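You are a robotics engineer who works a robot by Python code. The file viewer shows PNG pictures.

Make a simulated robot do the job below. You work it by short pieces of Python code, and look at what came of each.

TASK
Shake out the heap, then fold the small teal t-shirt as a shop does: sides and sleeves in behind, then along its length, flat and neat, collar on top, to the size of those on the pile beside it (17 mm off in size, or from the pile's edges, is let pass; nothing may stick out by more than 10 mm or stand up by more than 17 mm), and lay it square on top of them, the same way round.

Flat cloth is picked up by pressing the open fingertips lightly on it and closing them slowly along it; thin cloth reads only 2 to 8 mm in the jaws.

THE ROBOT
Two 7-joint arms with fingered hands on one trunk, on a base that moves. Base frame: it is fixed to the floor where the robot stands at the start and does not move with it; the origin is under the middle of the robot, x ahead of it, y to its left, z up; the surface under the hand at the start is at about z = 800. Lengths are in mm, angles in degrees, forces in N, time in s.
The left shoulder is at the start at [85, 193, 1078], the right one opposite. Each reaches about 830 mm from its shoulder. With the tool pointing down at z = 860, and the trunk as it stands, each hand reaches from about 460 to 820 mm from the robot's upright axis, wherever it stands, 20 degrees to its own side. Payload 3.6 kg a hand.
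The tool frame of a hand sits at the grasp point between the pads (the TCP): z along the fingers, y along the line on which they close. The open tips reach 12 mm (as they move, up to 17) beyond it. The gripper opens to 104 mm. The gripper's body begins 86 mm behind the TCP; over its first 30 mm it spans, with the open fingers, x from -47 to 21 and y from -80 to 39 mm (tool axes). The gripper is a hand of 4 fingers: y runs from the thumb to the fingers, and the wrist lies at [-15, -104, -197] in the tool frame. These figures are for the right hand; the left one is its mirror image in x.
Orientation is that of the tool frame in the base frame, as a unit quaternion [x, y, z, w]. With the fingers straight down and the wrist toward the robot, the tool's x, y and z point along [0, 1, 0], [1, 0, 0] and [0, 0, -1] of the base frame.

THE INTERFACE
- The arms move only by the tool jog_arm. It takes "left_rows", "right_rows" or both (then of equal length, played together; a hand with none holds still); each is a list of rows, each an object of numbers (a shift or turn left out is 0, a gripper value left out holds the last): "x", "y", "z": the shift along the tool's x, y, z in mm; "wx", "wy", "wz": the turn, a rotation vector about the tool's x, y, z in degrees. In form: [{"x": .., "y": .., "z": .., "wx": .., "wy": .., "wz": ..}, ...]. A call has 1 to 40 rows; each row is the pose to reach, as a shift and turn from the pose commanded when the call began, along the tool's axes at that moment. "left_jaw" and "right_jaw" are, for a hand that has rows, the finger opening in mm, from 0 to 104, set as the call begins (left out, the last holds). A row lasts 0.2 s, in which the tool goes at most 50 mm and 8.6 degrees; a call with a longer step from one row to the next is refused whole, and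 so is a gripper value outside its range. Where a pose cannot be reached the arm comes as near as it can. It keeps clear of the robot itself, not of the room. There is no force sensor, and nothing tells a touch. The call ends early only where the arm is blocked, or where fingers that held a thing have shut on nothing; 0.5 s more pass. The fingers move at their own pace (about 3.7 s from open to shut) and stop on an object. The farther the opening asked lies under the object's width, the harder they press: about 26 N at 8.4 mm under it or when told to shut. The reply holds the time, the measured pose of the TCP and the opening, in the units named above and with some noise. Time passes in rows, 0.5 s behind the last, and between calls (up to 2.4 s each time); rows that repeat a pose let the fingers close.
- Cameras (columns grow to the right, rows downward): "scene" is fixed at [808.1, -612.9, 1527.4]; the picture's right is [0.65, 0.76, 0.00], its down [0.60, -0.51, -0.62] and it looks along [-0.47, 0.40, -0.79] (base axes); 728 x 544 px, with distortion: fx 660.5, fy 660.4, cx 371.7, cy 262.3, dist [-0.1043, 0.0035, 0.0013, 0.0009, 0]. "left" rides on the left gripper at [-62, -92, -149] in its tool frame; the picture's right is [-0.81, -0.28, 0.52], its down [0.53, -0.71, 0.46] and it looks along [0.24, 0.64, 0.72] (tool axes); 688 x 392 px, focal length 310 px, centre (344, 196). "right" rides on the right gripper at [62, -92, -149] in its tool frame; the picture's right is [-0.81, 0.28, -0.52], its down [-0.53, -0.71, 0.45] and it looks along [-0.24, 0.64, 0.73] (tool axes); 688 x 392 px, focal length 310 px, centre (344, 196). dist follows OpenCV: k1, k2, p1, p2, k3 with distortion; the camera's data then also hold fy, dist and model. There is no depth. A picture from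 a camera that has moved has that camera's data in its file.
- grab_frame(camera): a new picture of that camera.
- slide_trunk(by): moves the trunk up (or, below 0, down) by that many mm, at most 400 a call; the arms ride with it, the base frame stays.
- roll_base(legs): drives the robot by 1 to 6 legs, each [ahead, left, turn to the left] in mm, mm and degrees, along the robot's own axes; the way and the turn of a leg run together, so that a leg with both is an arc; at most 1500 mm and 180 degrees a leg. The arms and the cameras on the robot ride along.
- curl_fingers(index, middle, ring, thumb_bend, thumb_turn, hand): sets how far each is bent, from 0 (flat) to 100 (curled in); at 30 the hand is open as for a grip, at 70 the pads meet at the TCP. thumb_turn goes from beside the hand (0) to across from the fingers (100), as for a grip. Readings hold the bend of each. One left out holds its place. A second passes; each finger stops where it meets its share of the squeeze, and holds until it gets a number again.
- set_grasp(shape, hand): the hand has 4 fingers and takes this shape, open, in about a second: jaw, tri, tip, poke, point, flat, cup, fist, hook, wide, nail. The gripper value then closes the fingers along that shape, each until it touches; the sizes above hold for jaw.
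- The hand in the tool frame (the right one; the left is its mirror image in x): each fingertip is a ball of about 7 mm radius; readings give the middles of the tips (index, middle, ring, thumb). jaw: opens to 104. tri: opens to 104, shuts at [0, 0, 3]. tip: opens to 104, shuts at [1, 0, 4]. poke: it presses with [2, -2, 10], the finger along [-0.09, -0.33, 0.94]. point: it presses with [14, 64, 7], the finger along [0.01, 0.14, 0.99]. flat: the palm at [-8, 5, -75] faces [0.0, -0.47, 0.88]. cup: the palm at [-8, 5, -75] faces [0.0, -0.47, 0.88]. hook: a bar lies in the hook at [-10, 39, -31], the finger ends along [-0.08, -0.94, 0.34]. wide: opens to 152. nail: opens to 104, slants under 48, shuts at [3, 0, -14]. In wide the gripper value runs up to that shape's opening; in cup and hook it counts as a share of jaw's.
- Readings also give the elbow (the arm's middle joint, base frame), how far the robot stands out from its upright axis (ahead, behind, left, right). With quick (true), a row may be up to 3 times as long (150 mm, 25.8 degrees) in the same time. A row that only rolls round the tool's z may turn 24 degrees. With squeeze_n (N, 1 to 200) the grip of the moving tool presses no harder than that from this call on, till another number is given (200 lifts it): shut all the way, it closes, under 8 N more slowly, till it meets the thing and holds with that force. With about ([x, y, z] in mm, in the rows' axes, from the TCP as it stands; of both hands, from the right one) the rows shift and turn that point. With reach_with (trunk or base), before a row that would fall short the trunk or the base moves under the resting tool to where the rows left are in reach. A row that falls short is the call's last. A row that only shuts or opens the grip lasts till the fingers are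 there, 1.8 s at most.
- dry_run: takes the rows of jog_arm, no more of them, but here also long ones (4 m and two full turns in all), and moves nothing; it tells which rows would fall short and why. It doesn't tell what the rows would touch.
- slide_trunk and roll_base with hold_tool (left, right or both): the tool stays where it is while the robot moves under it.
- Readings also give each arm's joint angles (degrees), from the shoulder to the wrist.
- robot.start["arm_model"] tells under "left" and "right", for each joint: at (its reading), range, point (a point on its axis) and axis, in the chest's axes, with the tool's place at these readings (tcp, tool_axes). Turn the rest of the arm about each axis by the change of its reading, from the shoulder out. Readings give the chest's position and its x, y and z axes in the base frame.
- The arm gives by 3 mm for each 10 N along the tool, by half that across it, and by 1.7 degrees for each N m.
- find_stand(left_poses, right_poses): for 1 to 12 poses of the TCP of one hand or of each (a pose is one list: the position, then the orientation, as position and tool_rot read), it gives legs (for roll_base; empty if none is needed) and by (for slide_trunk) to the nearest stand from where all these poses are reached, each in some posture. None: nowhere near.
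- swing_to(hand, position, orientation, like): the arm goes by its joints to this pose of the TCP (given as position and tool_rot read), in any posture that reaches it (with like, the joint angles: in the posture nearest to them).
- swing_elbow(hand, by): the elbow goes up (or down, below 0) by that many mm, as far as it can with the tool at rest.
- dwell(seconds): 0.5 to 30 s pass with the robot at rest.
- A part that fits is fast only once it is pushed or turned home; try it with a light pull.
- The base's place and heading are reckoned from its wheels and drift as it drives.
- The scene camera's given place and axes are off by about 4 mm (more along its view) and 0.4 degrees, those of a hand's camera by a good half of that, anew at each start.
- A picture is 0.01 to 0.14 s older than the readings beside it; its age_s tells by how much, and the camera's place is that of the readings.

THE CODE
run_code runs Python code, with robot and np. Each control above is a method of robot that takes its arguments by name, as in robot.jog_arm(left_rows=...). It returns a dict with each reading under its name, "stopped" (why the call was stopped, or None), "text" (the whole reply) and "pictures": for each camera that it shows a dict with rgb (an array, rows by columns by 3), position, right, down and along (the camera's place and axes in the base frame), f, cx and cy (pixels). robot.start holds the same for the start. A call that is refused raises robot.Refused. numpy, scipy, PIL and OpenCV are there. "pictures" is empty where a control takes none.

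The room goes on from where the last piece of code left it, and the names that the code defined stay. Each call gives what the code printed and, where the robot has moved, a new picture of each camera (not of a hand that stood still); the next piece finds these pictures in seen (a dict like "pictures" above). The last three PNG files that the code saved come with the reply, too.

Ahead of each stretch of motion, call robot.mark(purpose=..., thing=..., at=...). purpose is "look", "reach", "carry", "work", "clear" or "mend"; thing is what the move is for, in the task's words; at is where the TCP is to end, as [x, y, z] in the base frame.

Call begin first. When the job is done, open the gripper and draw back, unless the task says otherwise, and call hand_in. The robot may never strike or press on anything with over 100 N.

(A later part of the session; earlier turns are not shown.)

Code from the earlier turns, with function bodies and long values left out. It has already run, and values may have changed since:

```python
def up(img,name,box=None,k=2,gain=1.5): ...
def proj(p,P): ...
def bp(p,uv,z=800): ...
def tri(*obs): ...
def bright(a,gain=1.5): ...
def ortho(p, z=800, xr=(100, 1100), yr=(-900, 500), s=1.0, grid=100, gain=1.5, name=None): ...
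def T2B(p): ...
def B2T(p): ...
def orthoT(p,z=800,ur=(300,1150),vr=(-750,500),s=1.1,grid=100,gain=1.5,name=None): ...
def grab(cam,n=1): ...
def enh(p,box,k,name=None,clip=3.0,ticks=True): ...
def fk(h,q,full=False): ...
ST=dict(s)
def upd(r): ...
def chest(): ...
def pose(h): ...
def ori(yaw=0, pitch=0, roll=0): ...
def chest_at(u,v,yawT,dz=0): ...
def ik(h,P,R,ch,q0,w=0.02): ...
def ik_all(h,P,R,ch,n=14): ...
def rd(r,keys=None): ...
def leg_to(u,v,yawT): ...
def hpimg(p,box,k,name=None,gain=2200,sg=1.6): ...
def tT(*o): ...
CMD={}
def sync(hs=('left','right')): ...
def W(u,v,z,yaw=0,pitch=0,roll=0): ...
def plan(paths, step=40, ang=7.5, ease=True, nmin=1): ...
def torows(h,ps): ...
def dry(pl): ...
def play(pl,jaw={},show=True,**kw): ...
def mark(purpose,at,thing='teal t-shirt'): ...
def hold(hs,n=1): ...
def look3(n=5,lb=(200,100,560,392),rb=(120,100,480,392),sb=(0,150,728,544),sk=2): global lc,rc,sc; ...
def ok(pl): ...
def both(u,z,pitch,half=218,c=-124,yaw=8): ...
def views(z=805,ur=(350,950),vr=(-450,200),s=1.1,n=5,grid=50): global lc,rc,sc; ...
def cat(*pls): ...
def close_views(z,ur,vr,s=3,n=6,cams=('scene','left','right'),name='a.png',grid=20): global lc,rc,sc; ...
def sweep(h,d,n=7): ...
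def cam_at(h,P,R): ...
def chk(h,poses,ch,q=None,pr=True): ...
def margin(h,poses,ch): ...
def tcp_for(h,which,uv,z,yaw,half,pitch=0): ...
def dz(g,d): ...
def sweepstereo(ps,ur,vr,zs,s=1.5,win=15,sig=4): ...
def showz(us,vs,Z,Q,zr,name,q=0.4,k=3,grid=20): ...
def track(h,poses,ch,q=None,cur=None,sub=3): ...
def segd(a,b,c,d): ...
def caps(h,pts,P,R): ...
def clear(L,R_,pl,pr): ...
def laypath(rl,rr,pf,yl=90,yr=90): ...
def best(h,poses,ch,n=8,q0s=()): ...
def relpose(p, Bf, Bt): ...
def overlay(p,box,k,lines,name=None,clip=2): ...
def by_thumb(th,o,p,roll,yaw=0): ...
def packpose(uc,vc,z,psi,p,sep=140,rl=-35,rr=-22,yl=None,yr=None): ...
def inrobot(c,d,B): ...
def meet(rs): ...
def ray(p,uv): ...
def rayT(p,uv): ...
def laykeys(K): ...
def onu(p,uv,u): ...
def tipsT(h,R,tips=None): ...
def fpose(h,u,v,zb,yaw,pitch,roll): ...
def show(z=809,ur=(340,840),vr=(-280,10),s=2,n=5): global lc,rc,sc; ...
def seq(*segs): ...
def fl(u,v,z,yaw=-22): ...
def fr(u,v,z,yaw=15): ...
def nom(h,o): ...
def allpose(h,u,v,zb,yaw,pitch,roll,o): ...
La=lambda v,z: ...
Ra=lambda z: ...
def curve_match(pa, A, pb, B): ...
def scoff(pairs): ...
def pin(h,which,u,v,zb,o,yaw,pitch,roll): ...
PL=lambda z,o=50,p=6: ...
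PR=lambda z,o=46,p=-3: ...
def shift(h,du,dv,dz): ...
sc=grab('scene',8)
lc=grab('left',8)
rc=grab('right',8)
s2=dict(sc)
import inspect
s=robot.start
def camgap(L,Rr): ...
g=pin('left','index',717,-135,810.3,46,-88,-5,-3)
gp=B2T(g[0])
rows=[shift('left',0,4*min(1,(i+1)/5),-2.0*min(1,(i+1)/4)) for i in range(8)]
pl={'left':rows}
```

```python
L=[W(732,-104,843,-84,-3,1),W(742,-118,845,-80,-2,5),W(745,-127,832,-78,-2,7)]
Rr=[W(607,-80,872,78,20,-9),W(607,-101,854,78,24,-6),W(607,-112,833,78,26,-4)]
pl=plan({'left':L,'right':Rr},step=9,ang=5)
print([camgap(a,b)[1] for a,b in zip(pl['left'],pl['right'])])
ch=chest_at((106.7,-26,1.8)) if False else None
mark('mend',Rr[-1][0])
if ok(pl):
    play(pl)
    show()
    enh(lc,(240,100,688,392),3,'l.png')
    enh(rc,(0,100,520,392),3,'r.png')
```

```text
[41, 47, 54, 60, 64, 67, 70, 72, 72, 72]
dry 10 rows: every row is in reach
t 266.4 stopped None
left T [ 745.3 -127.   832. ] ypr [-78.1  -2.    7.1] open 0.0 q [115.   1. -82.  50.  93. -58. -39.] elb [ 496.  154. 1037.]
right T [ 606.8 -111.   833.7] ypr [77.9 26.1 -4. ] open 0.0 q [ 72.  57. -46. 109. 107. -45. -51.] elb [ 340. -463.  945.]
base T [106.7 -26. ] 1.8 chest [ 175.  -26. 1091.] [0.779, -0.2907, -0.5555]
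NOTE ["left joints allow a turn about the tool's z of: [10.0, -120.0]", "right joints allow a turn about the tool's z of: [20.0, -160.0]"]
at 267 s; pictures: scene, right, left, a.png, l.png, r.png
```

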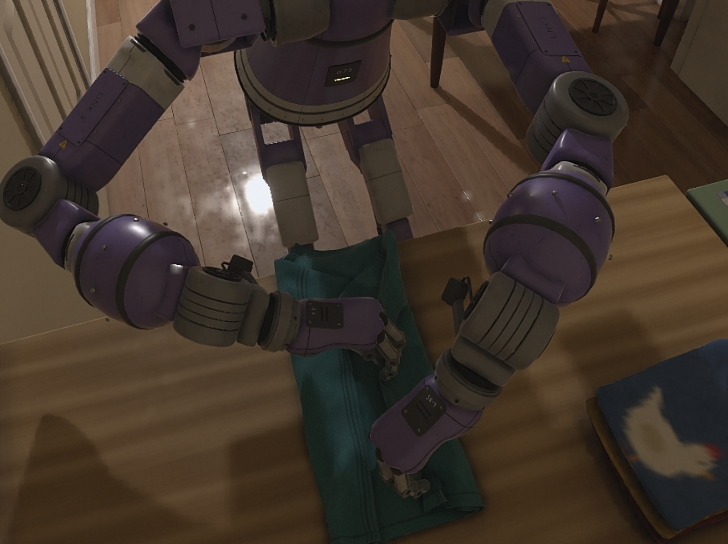

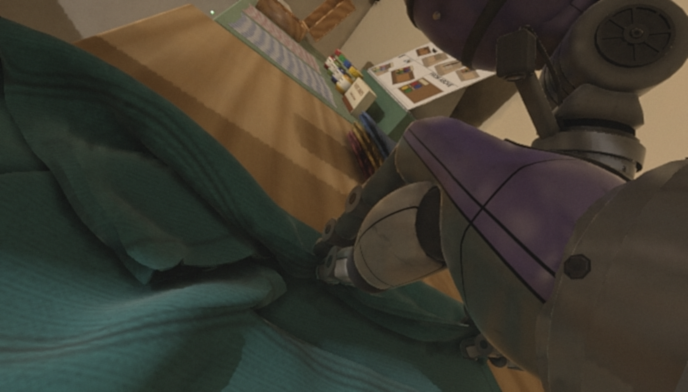

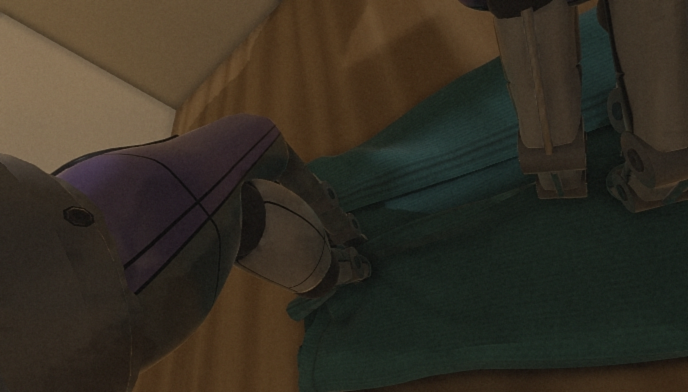

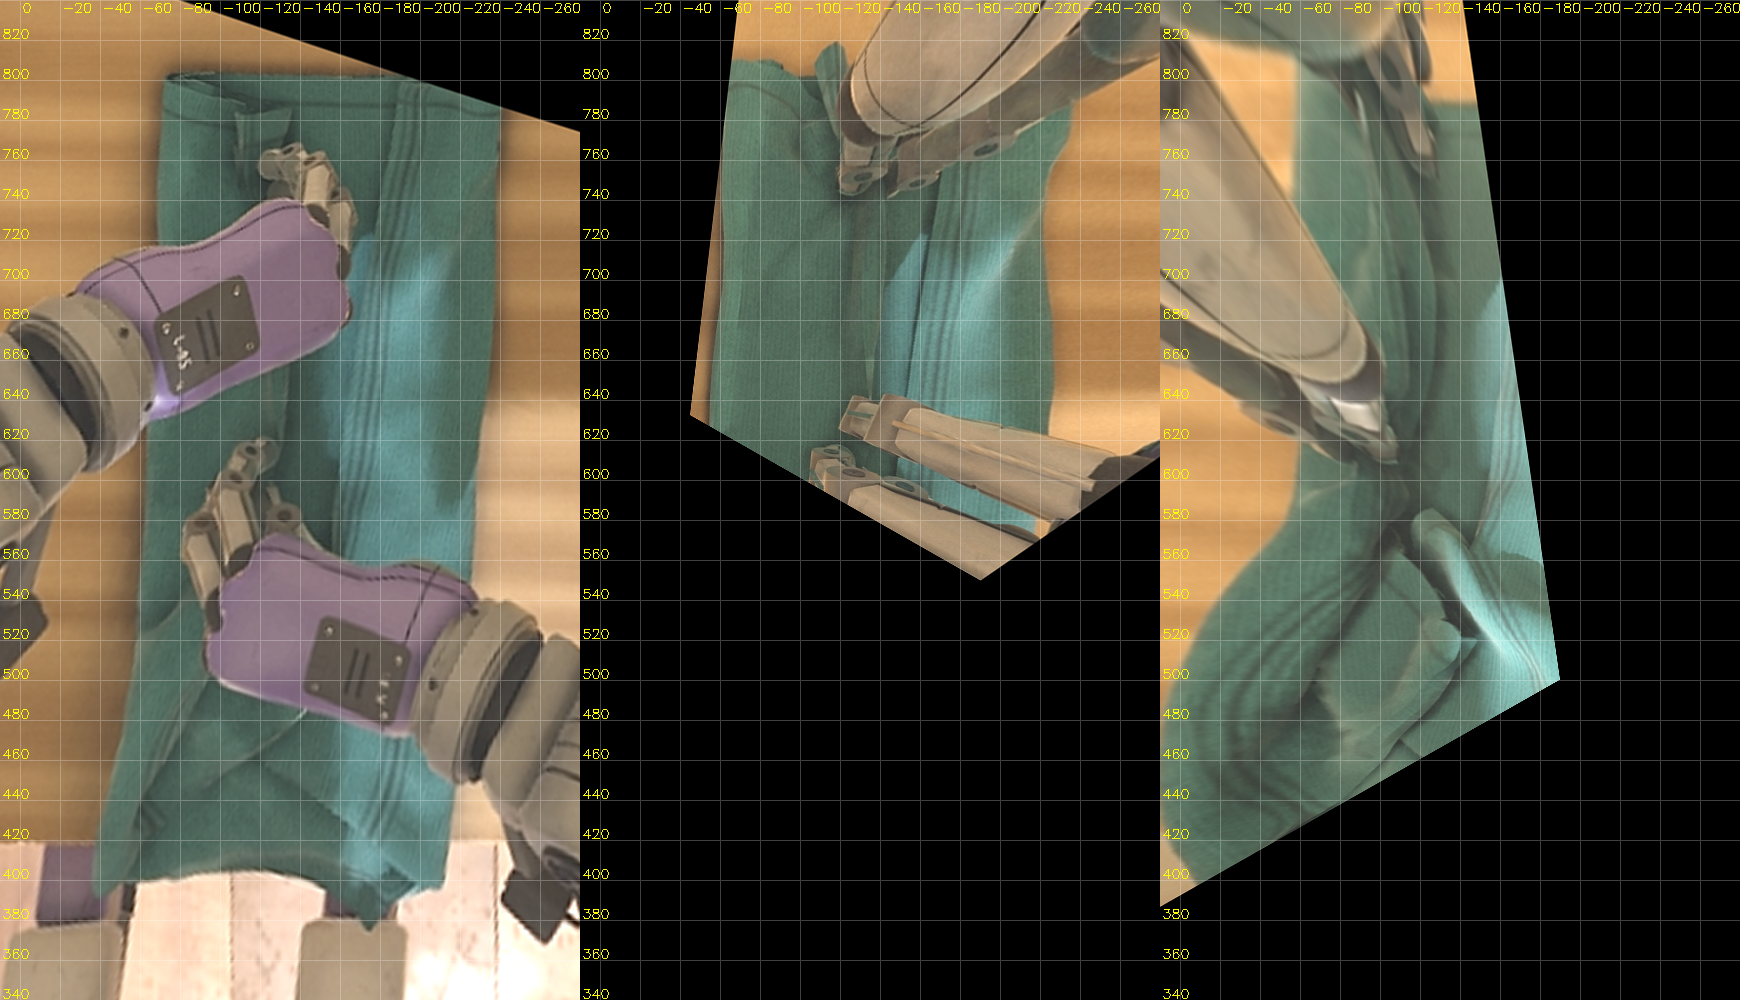

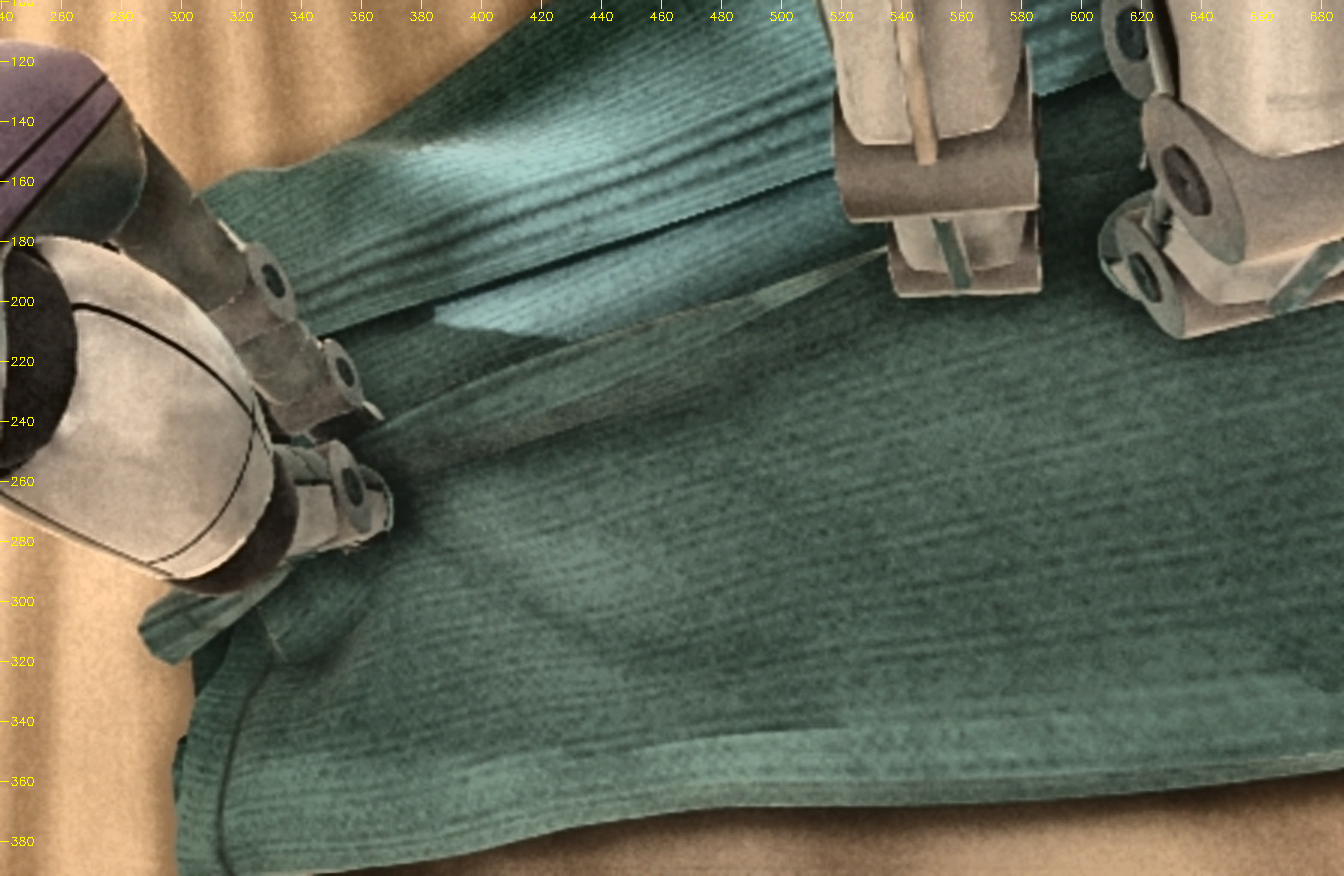

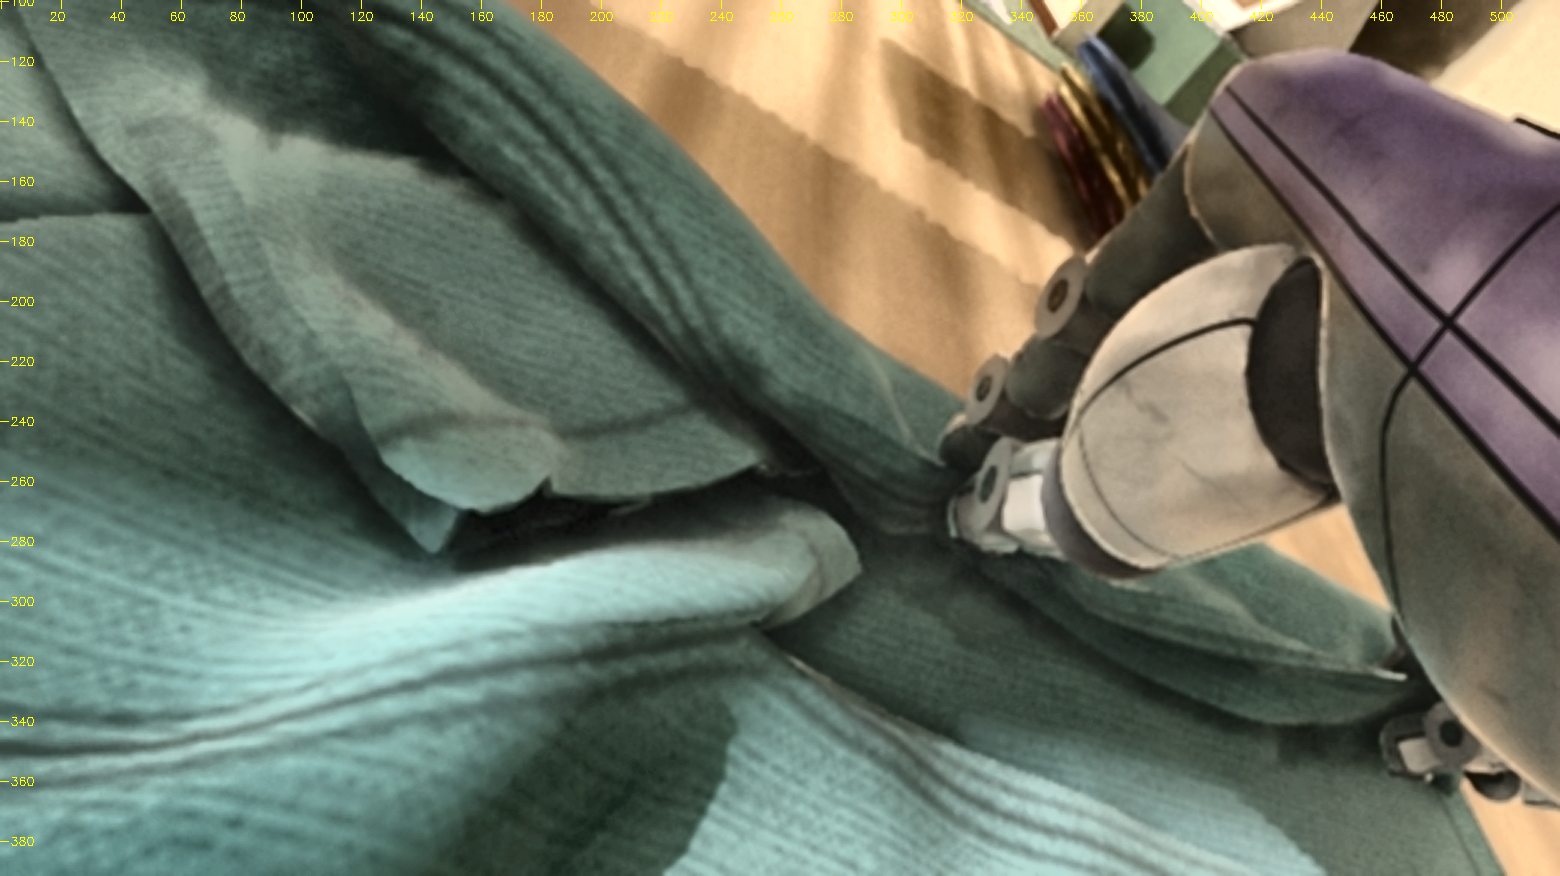

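```python
def digit_fixed(h,which,u,v,zb,o,yaw,p,r):
    return pin(h,which,u,v,zb,o,yaw,p,r)
# lower, still pinching
pl0=plan({'left':[W(745,-128,824,-80,2,3)],'right':[W(607,-112,826,78,8,-4)]},step=8,ang=6.5,ease=False)
keep=dict(CMD); CMD.update({h:pl0[h][-1] for h in pl0})
L=[pin('left','thumb',745,-123,813,16,-80,4,3),pin('left','thumb',746,-128,812.5,34,-80,6,3),pin('left','thumb',748,-150,813,34,-80,8,3),pin('left','thumb',748,-160,840,34,-80,8,3)]
Rr=[pin('right','index',603,-105,815,16,78,0,-4),pin('right','index',603,-110,813.5,34,78,-7,-4),pin('right','index',602,-132,814,34,78,-9,-4),pin('right','index',596,-142,842,34,78,-6,-4)]
pl1=plan({'left':L,'right':Rr},step=7,ang=5)
print([camgap(a,b)[1] for a,b in zip(pl1['left'],pl1['right'])])
for a,b in zip(pl1['left'],pl1['right']): print(B2T(a[0]).round(0),B2T(b[0]).round(0))
CMD.update(keep)
ok(cat(pl0,pl1))
```

```text
[46, 38, 32, 26, 25, 25, 25, 26, 29, 31, 33, 35, 36]
[ 746. -131.  824.] [ 606. -115.  826.]
[ 747. -137.  824.] [ 606. -120.  827.]
[ 749. -143.  825.] [ 605. -126.  828.]
[ 750. -150.  825.] [ 604. -132.  828.]
[ 751. -156.  826.] [ 603. -139.  829.]
[ 751. -163.  826.] [ 603. -145.  829.]
[ 752. -169.  826.] [ 603. -151.  829.]
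[ 752. -175.  828.] [ 602. -158.  831.]
[ 752. -179.  832.] [ 601. -162.  836.]
[ 752. -181.  838.] [ 600. -164.  842.]
[ 752. -183.  845.] [ 599. -166.  848.]
[ 752. -183.  851.] [ 597. -166.  854.]
[ 752. -184.  854.] [ 597. -166.  857.]
dry 16 rows: every row is in reach
at 267 s; pictures: scene
```

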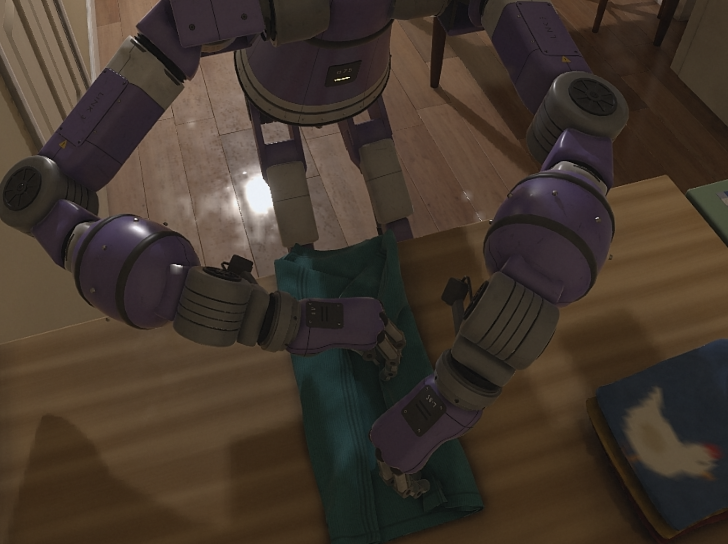

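```python
mark('mend',T2B([500,-140,895]))
play(pl0,show=False)
L1=[pin('left','thumb',745,-122,813,32,-80,10,3)]; R1=[pin('right','index',603,-106,814,32,78,-6,-4)]
L2=[pin('left','thumb',748,-148,813,34,-80,12,3),pin('left','thumb',748,-156,840,34,-80,12,3)]
R2=[pin('right','index',602,-130,814,34,78,-8,-4),pin('right','index',598,-138,845,34,76,-6,-4)]
L3=[W(745,-150,885,-74,12,3),W(735,-115,905,-70,12,3)]; R3=[W(560,-165,890,62,0,-2),W(505,-150,900,48,4,0)]
pl=cat(hold(['left','right'],1),seq(({'left':L1,'right':R1},dict(step=3.2,ang=3,ease=False)),({'left':L2,'right':R2},dict(step=10,ang=5,ease=False)),({'left':L3,'right':R3},dict(step=30,ang=7))))
print([camgap(a,b)[1] for a,b in zip(pl['left'],pl['right'])])
if ok(pl):
    play(pl,{'left':34,'right':34})
    show()
    enh(lc,(240,60,688,392),3,'l.png')
    enh(rc,(0,60,520,392),3,'r.png')
```

```text
NOTE ["left joints allow a turn about the tool's z of: [10.0, -120.0]", "right joints allow a turn about the tool's z of: [140.0, -130.0]"]
[51, 49, 46, 44, 42, 40, 38, 37, 37, 38, 41, 43, 45, 55, 74, 94, 113, 131, 138]
dry 19 rows: every row is in reach
t 272.8 stopped None
left T [ 734.8 -114.9  904.9] ypr [-70.4  11.8   3.2] open 36.0 q [118.  15. -81.  70.  98. -48. -24.] elb [ 492.  230. 1055.]
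right T [ 506.1 -149.4  899.5] ypr [48.   3.9  0. ] open 34.6 q [ 90.  72. -51. 144.  73. -65.  25.] elb [ 318. -503. 1028.]
base T [106.7 -26. ] 1.8 chest [ 175.  -26. 1091.] [0.7788, -0.2906, -0.5559]
NOTE ["left joints allow a turn about the tool's z of: [40.0, -140.0]", "right joints allow a turn about the tool's z of: [0.0, -220.0]"]
at 273 s; pictures: scene, right, left, a.png, l.png, r.png
```

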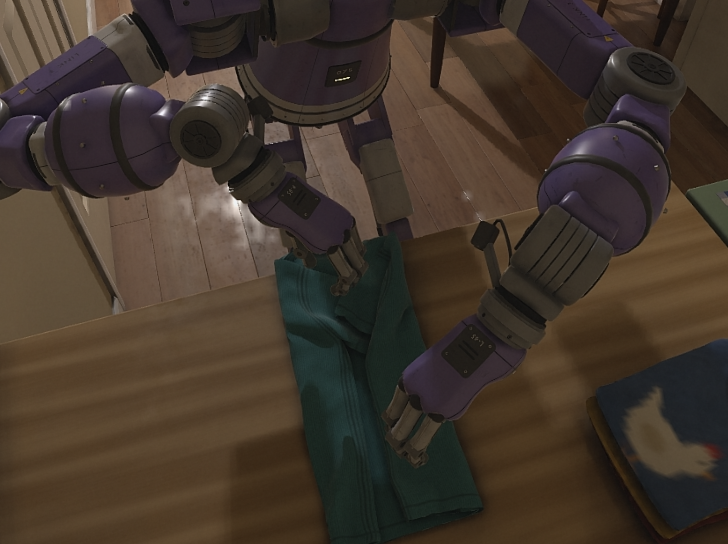

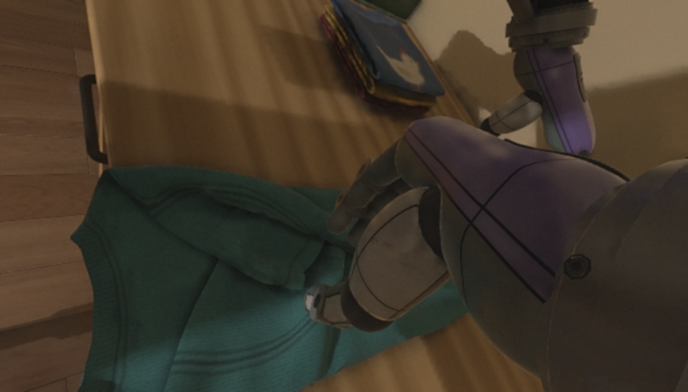

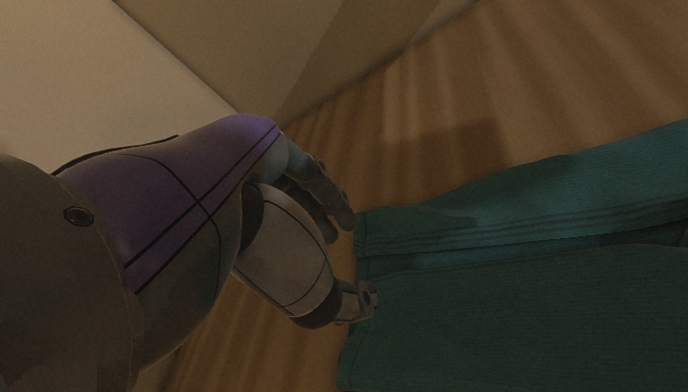

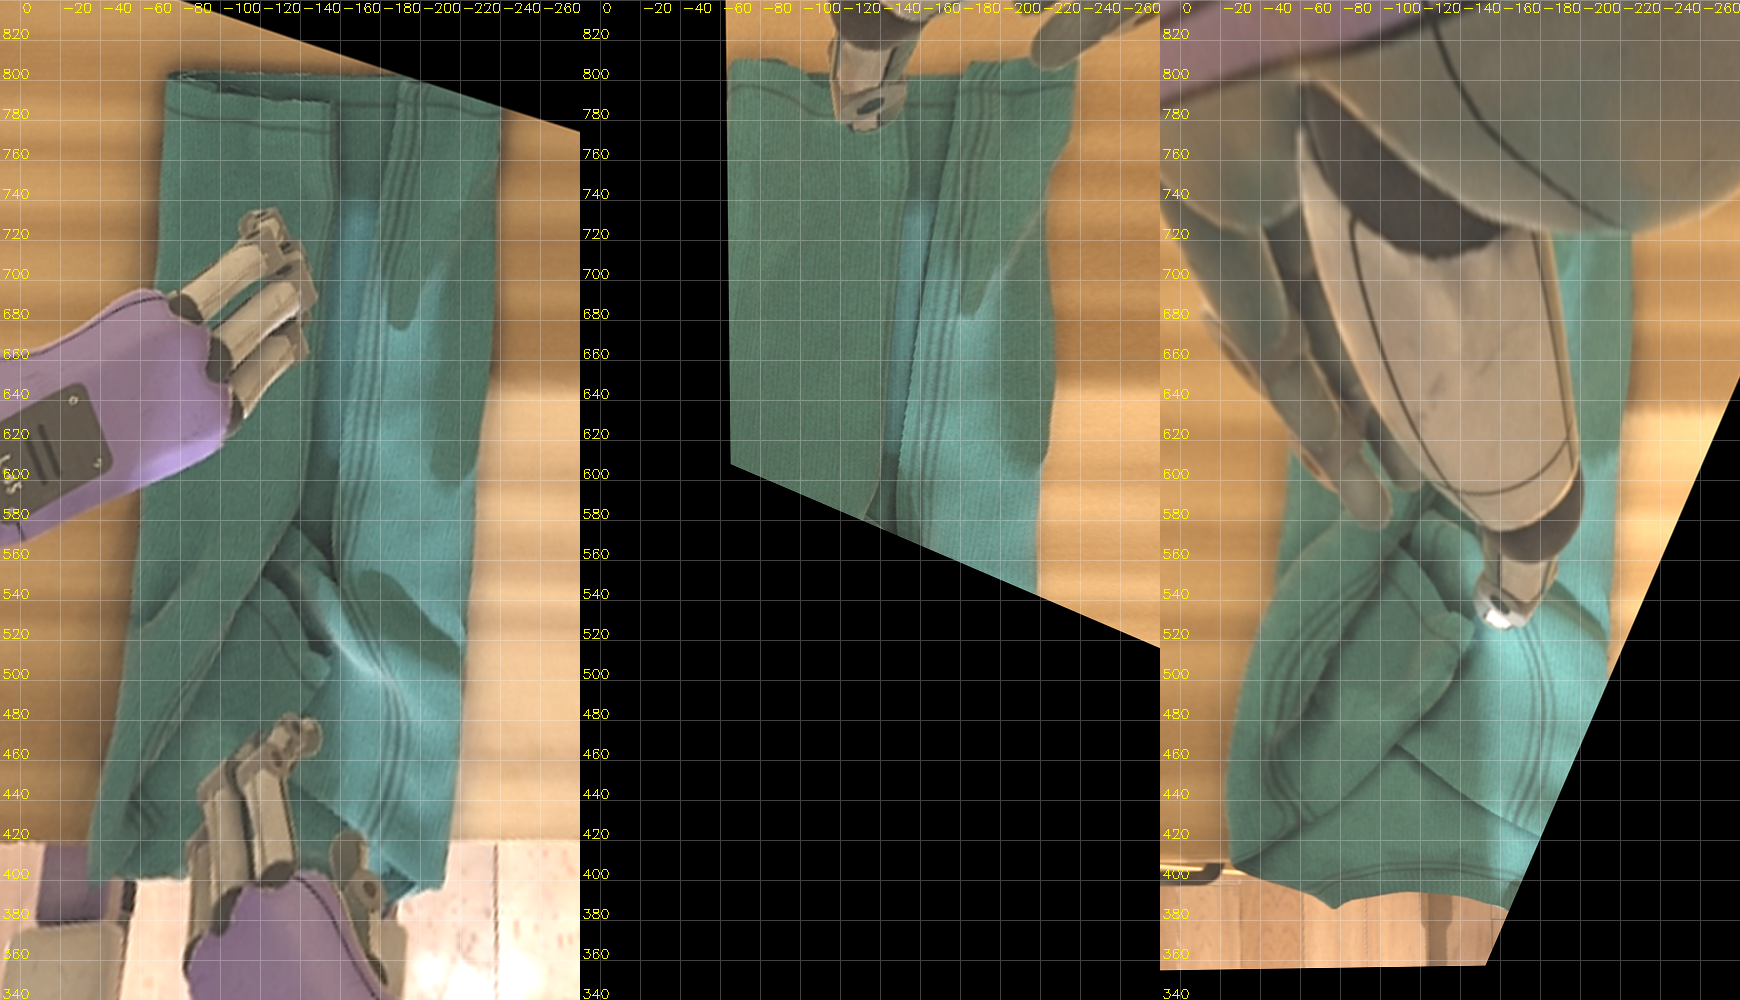

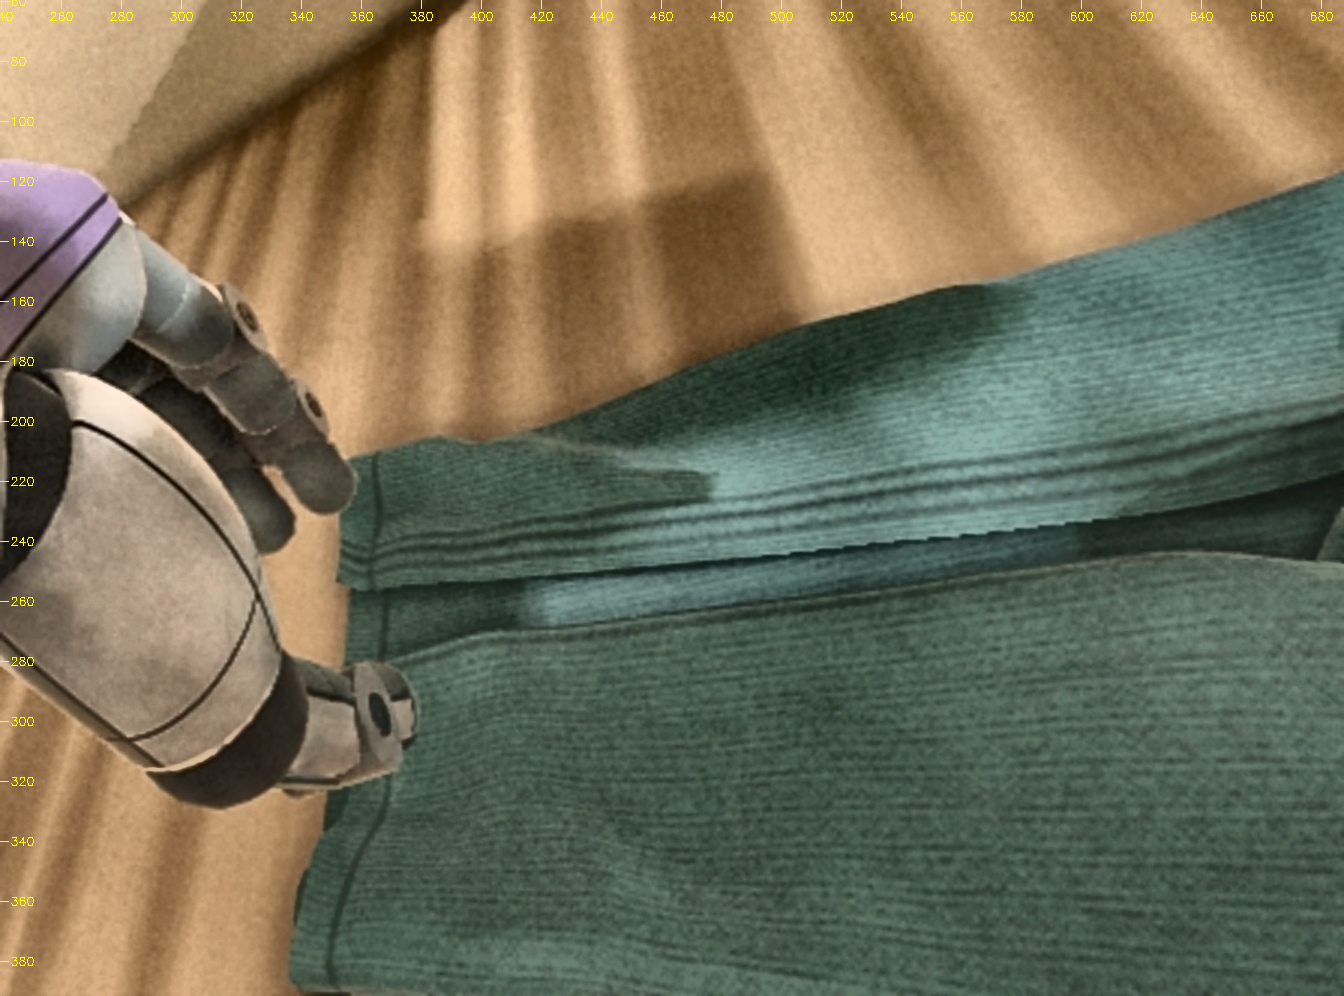

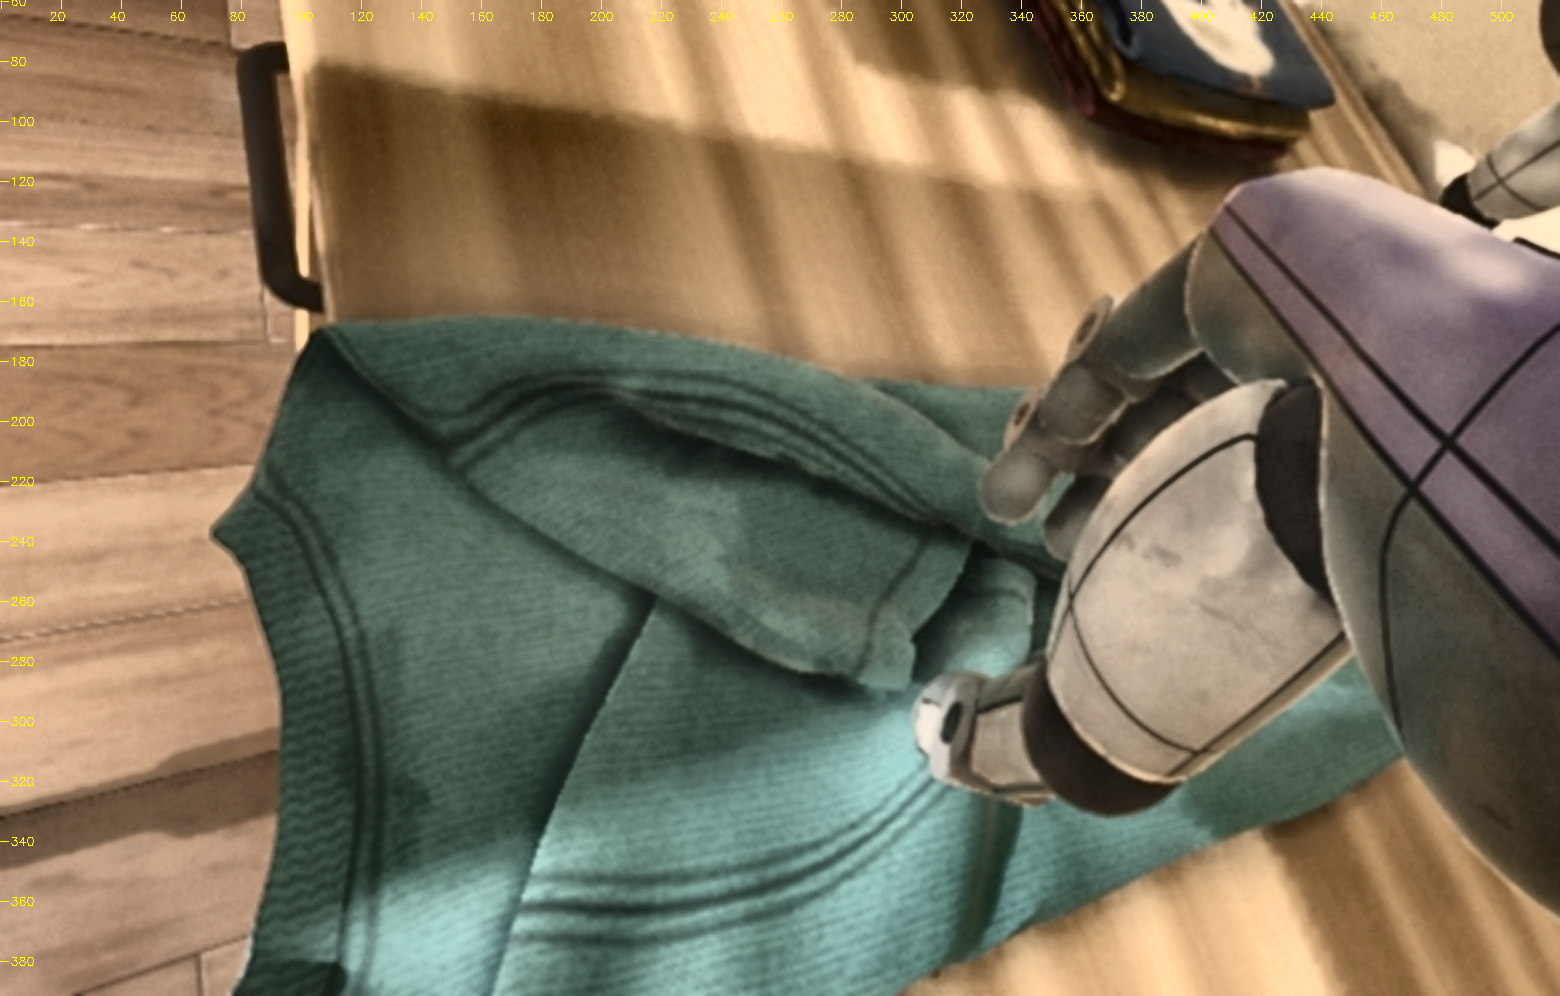

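```python
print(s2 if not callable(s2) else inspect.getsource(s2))
enh(sc,(265,225,435,385),8,'s.png')
enh(rc,(120,150,360,330),6,'r.png')
```

```text
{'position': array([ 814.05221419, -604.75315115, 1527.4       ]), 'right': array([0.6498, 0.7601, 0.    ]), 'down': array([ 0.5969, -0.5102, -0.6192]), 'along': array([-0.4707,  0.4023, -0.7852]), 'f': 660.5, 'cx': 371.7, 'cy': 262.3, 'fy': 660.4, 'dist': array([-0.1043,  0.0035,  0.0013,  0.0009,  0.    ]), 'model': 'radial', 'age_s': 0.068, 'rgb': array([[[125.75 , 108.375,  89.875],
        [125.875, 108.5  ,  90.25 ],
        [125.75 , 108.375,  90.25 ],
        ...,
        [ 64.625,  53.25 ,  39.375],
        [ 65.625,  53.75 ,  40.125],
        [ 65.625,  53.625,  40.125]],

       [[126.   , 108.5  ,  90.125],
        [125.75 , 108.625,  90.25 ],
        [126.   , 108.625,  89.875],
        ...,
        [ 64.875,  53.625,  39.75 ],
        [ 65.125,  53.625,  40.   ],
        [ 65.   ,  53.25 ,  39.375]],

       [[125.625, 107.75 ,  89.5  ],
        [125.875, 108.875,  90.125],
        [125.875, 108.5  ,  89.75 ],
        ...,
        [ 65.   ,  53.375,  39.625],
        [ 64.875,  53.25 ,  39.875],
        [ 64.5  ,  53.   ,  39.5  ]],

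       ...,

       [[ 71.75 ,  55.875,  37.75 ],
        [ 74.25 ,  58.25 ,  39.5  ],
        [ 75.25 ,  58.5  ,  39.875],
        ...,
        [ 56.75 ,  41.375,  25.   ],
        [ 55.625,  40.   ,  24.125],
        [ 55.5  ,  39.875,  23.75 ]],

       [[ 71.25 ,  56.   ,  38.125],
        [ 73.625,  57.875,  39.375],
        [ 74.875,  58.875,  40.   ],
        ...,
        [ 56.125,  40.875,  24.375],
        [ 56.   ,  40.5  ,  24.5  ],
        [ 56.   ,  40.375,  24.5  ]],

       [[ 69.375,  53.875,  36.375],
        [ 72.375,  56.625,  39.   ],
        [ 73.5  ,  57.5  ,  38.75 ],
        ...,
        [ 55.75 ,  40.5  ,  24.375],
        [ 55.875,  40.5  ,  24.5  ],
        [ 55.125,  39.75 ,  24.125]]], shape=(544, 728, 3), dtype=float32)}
at 273 s; pictures: s.png, r.png
```

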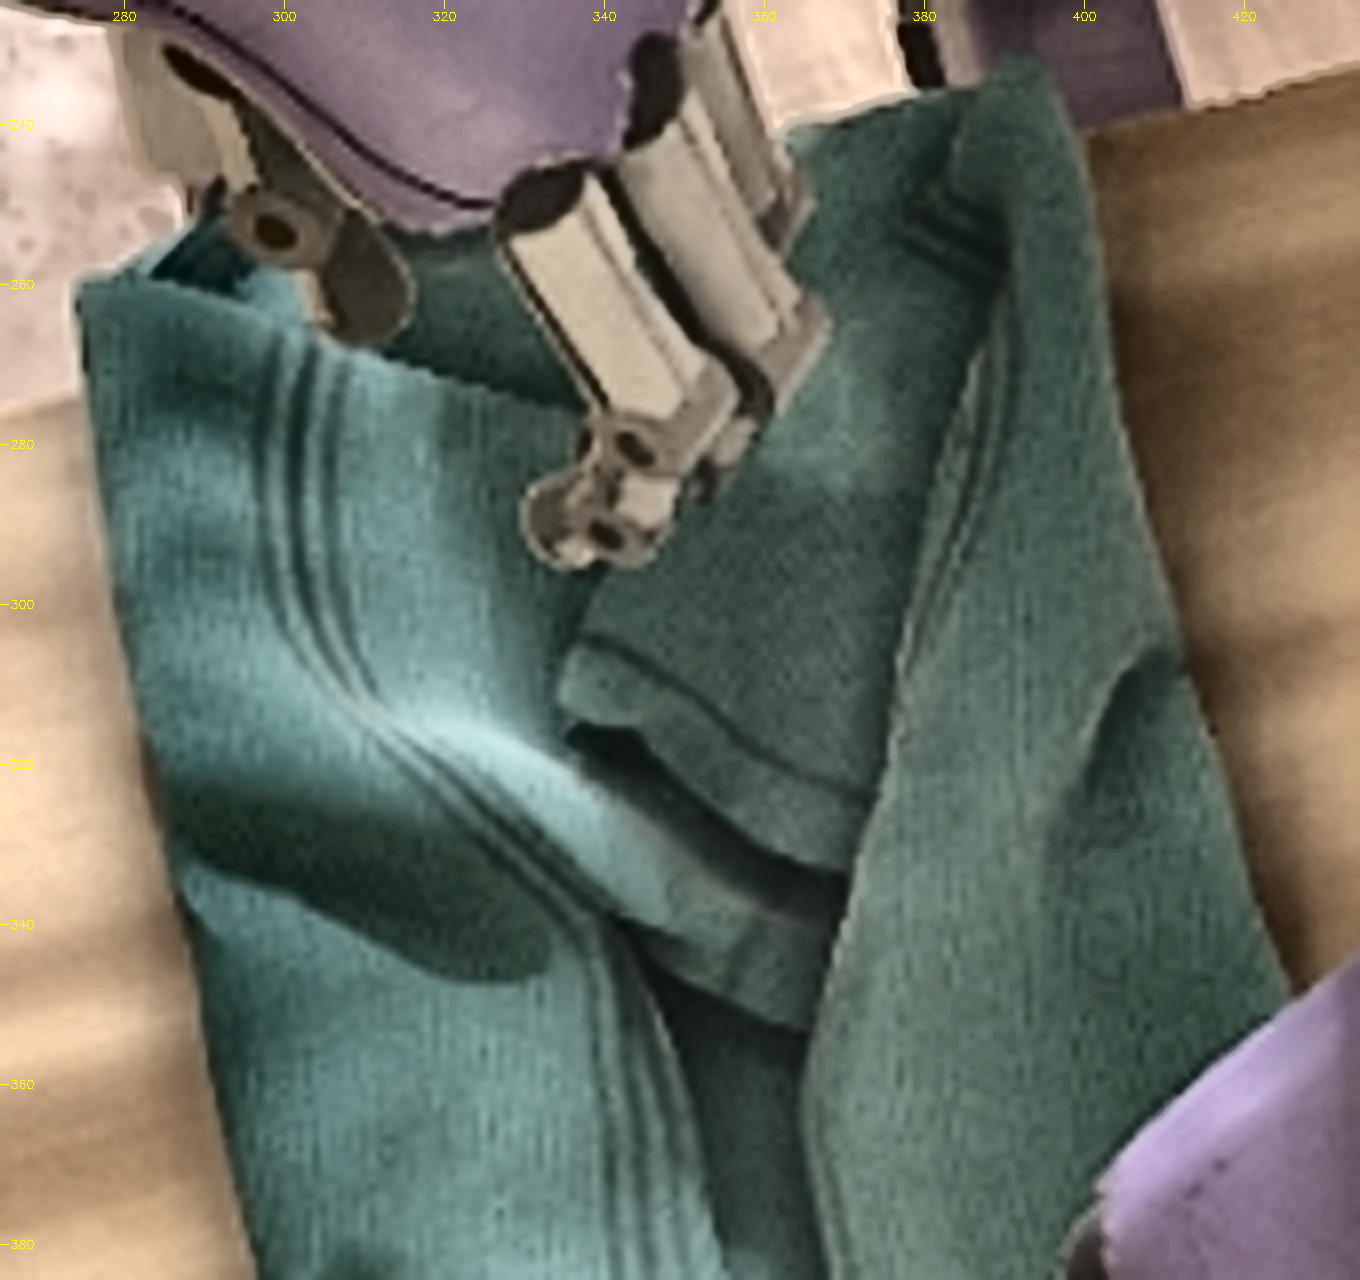

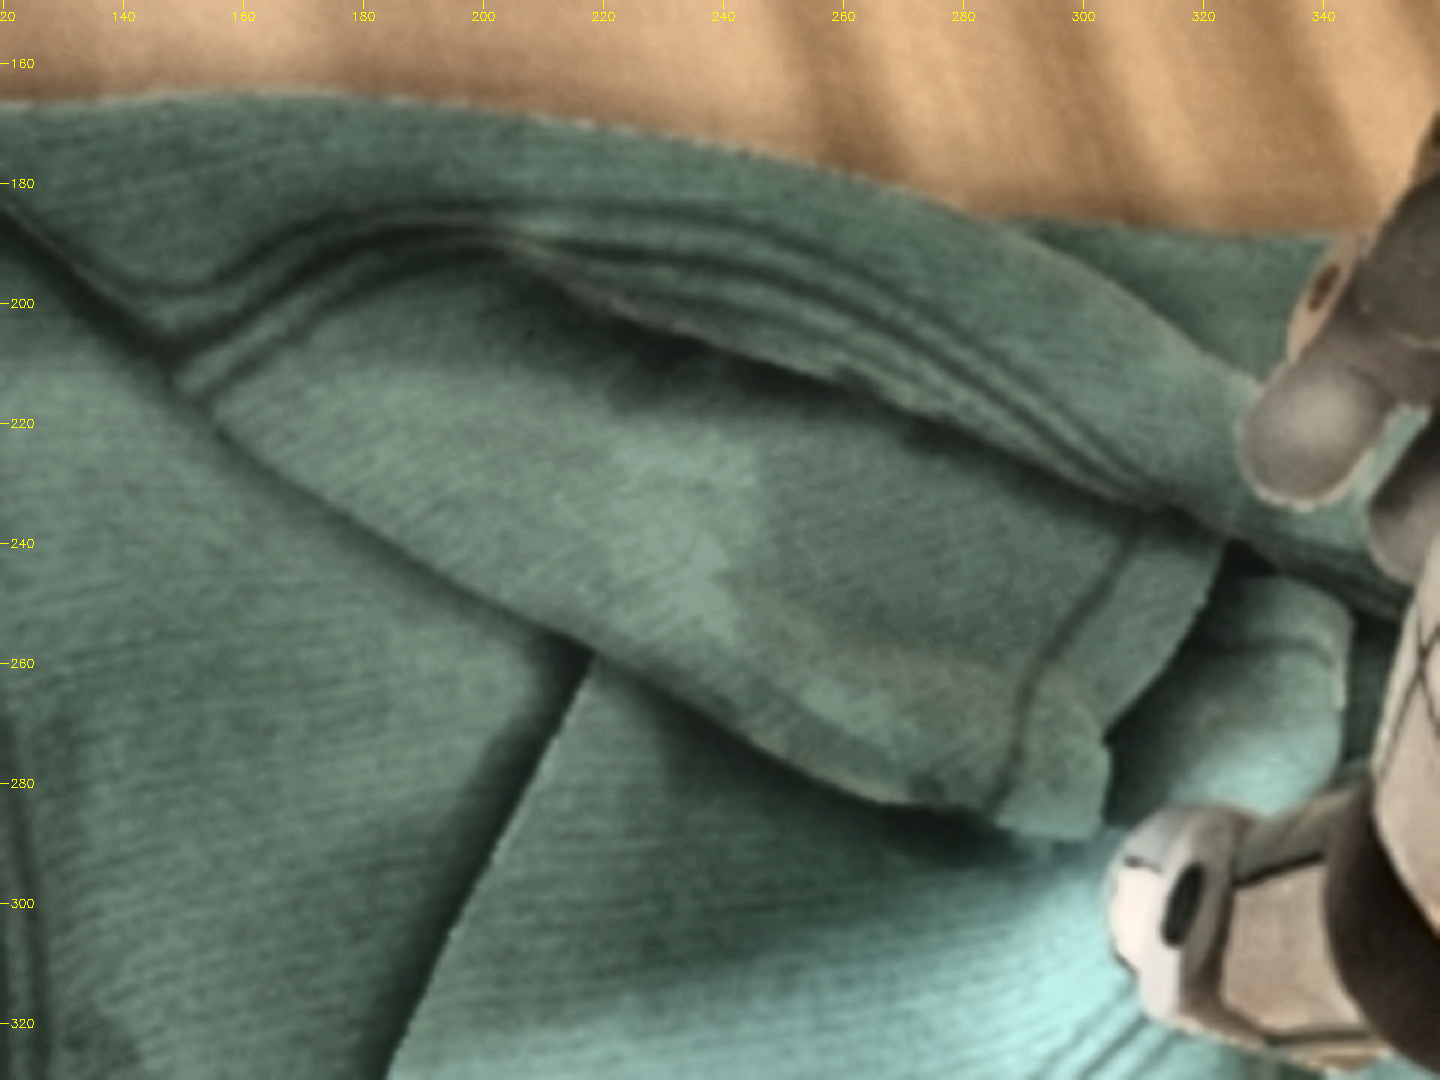

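```python
S2POS=s2['position'].copy()
def SS(p): 
    q=dict(p); q['position']=S2POS; return q
S=SS(sc)
print('cuff stitch at top edge',tT((S,(337,304.5)),(rc,(286,283))))
print('cuff kink',tT((S,(344,315)),(rc,(303.5,273))))
print('cuff stitch under ridge',tT((S,(373,324.5)),(rc,(309,236))))
print('armhole seam at top edge',tT((S,(378,252)),(rc,(150,212))))
print('left shoulder corner',tT((S,(393,232)),(rc,(108,169))))
print('right sleeve corner',tT((S,(365,353)),(rc,(345,254))))
print('right sleeve stitch',tT((S,(355,346)),(rc,(341,260))))
print('left armhole seam'); curve_match(S,[(391,268),(388,282),(384,293),(380,304)],rc,[(170,192),(200,186),(230,190),(260,198),(285,214),(310,232)])
print('right armhole seam'); curve_match(S,[(302,275),(301.5,290),(305,303),(312,314),(322,323),(330,331)],rc,[(172,361),(200,363),(240,361),(270,351),(295,335),(312,318),(330,295)])
print('cuff edge'); curve_match(S,[(348,319),(355,326),(362,330),(368,333)],rc,[(303,273),(310,265),(316,257),(321,248),(324,240)])
for uv in [(218,258),(245,272),(265,282),(286,286),(300,289)]:
    print(uv,[B2T(bp(rc,uv,z)).round(0) for z in (812,820)])
```

```text
cuff stitch at top edge (array([ 507.9, -141.3,  823.8]), array([0.6, 0.6]))
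cuff kink (array([ 525.8, -137.1,  823. ]), array([0.5, 0.5]))
cuff stitch under ridge (array([ 547.1, -104.9,  816.7]), array([0.3, 0.3]))
armhole seam at top edge (array([429.7, -60.4, 807.1]), array([2.3, 2.3]))
left shoulder corner (array([407.7, -29.6, 815.8]), array([1.1, 1.1]))
right sleeve corner (array([ 581.7, -127.2,  812.9]), array([0.8, 0.8]))
right sleeve stitch (array([ 570.6, -134.9,  817.5]), array([1.1, 1.1]))
left armhole seam
   [472.8 -54.5 823.4] [0.1 0.1]
   [498.9 -68.1 830.7] [0. 0.]
   [513.7 -78.6 830.2] [0.1 0.1]
   [526.9 -88.6 827.6] [0.2 0.2]
right armhole seam
   [ 484.8 -177.3  873.1] [0. 0.]
   [ 455.9 -176.5  803. ] [0. 0.]
   [ 460.1 -174.8  777.2] [0. 0.]
   [ 451.3 -165.7  733.1] [0. 0.]
   [ 529.8 -166.9  824.8] [0. 0.]
   [ 542.5 -160.6  821.5] [0.5 0.5]
cuff edge
   [ 532.7 -133.4  822.3] [0. 0.]
   [ 543.2 -127.4  818.5] [0. 0.]
   [ 551.6 -120.8  818.4] [0. 0.]
   [ 557.9 -114.7  817.9] [0. 0.]
(218, 258) [array([ 467., -108.,  812.]), array([ 465., -111.,  820.])]
(245, 272) [array([ 484., -123.,  812.]), array([ 481., -125.,  820.])]
(265, 282) [array([ 497., -135.,  812.]), array([ 494., -136.,  820.])]
(286, 286) [array([ 513., -142.,  812.]), array([ 509., -143.,  820.])]
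(300, 289) [array([ 524., -147.,  812.]), array([ 520., -149.,  820.])]
at 273 s; pictures: none, as the robot has not moved
```

```python
mark('mend',CMD['right'][0])
r=robot.roll_base(legs=[leg_to(45,-26,1.8)],hold_tool='both'); upd(r); rd(r); sync()
o0,o1=70,94
def spread_pose(o,zb,yaw=-14,roll=0):
    # middle of the fingers fixed on the flap
    R=ori(yaw,-1,roll); t=tipsT('right',R,nom('right',o)); m=t[:2].mean(0)
    return W(570-m[0],-184-m[1],zb+7.5-t[:,2].min(),yaw,-1,roll)
for o in (o0,o1):
    g=spread_pose(o,806.5); print(B2T(g[0]).round(1),(tipsT('right',g[1],nom('right',o))+B2T(g[0])).round(0).tolist())
pl=plan({'right':[W(520,-170,870,10,0,0),spread_pose(o0,825),spread_pose(o0,806.5)]},step=20,ang=8)
ok(pl)
```

```text
t 273.2 stopped None
left T [ 734.8 -115.1  904.9] ypr [-70.4  11.8   3.2] open 36.0 q [118.  15. -81.  70.  98. -48. -24.] elb [ 492.  230. 1055.]
right T [ 506.2 -149.3  899.5] ypr [48.   3.9  0. ] open 34.6 q [ 90.  72. -51. 144.  73. -65.  25.] elb [ 318. -503. 1028.]
base T [106.7 -26. ] 1.8 chest [ 175.  -26. 1091.] [0.7789, -0.2906, -0.5558]
[ 529.7 -171.4  818.9] [[572.0, -176.0, 814.0], [568.0, -192.0, 814.0], [564.0, -208.0, 818.0], [488.0, -161.0, 817.0]]
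[ 518.1 -168.5  818.4] [[572.0, -176.0, 814.0], [568.0, -192.0, 814.0], [564.0, -208.0, 817.0], [465.0, -155.0, 817.0]]
dry 10 rows: right hand would fall short: row 2, 3, 4, 5, 6, 7, 8, 9, 10 (row 2: joint 4 at its end (1 is at the shoulder); short by 8.0 mm and 9.0 degrees; another posture of the arm reaches the last pose; with reach_with the robot looks for a place from which the rows are in reach)
right fingertips at the last pose, as now bent (base frame): [[447.0, -370.0, 815.0], [437.0, -384.0, 815.0], [427.0, -397.0, 819.0], [404.0, -346.0, 816.0]]
at 273 s; pictures: scene
```

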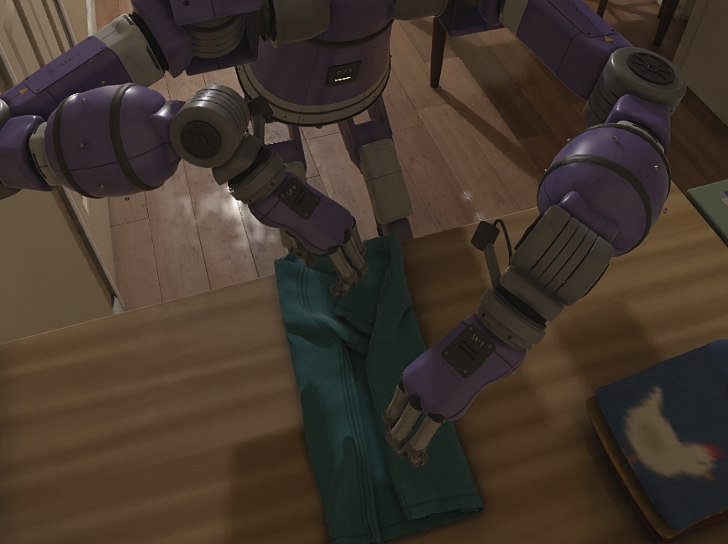

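```python
print([l for l in r['text'].split('\n') if l.split(':')[0] not in s])
print(leg_to(45,-26,1.8))
```

```text
['cut short: leg 1']
[-61.62738852035066, 1.9649583754850688, 0.008341292553520674]
at 273 s; pictures: none, as the robot has not moved
```

```python
mark('mend',T2B([445,-151,900]))
r=robot.roll_base(legs=[leg_to(45,-26,1.8)]); upd(r); rd(r); sync()
print([l for l in r['text'].split('\n') if l.split(':')[0] not in s])
pl=plan({'right':[W(510,-168,872,12,0,0),spread_pose(o0,826),spread_pose(o0,806.5)]},step=22,ang=8)
ok(pl)
```

```text
t 274.5 stopped None
left T [ 673.  -114.7  905.4] ypr [-70.4  11.8   3.2] open 36.0 q [118.  15. -81.  70.  98. -48. -24.] elb [ 430.  230. 1055.]
right T [ 444.4 -149.1  899.8] ypr [48.1  3.9  0. ] open 34.6 q [ 90.  72. -51. 144.  73. -65.  25.] elb [ 258. -503. 1028.]
base T [ 47. -27.] 2.1 chest [ 113.  -26. 1091.] [0.7794, -0.2904, -0.5552]
[]
dry 10 rows: every row is in reach
at 275 s; pictures: scene, right, left
```

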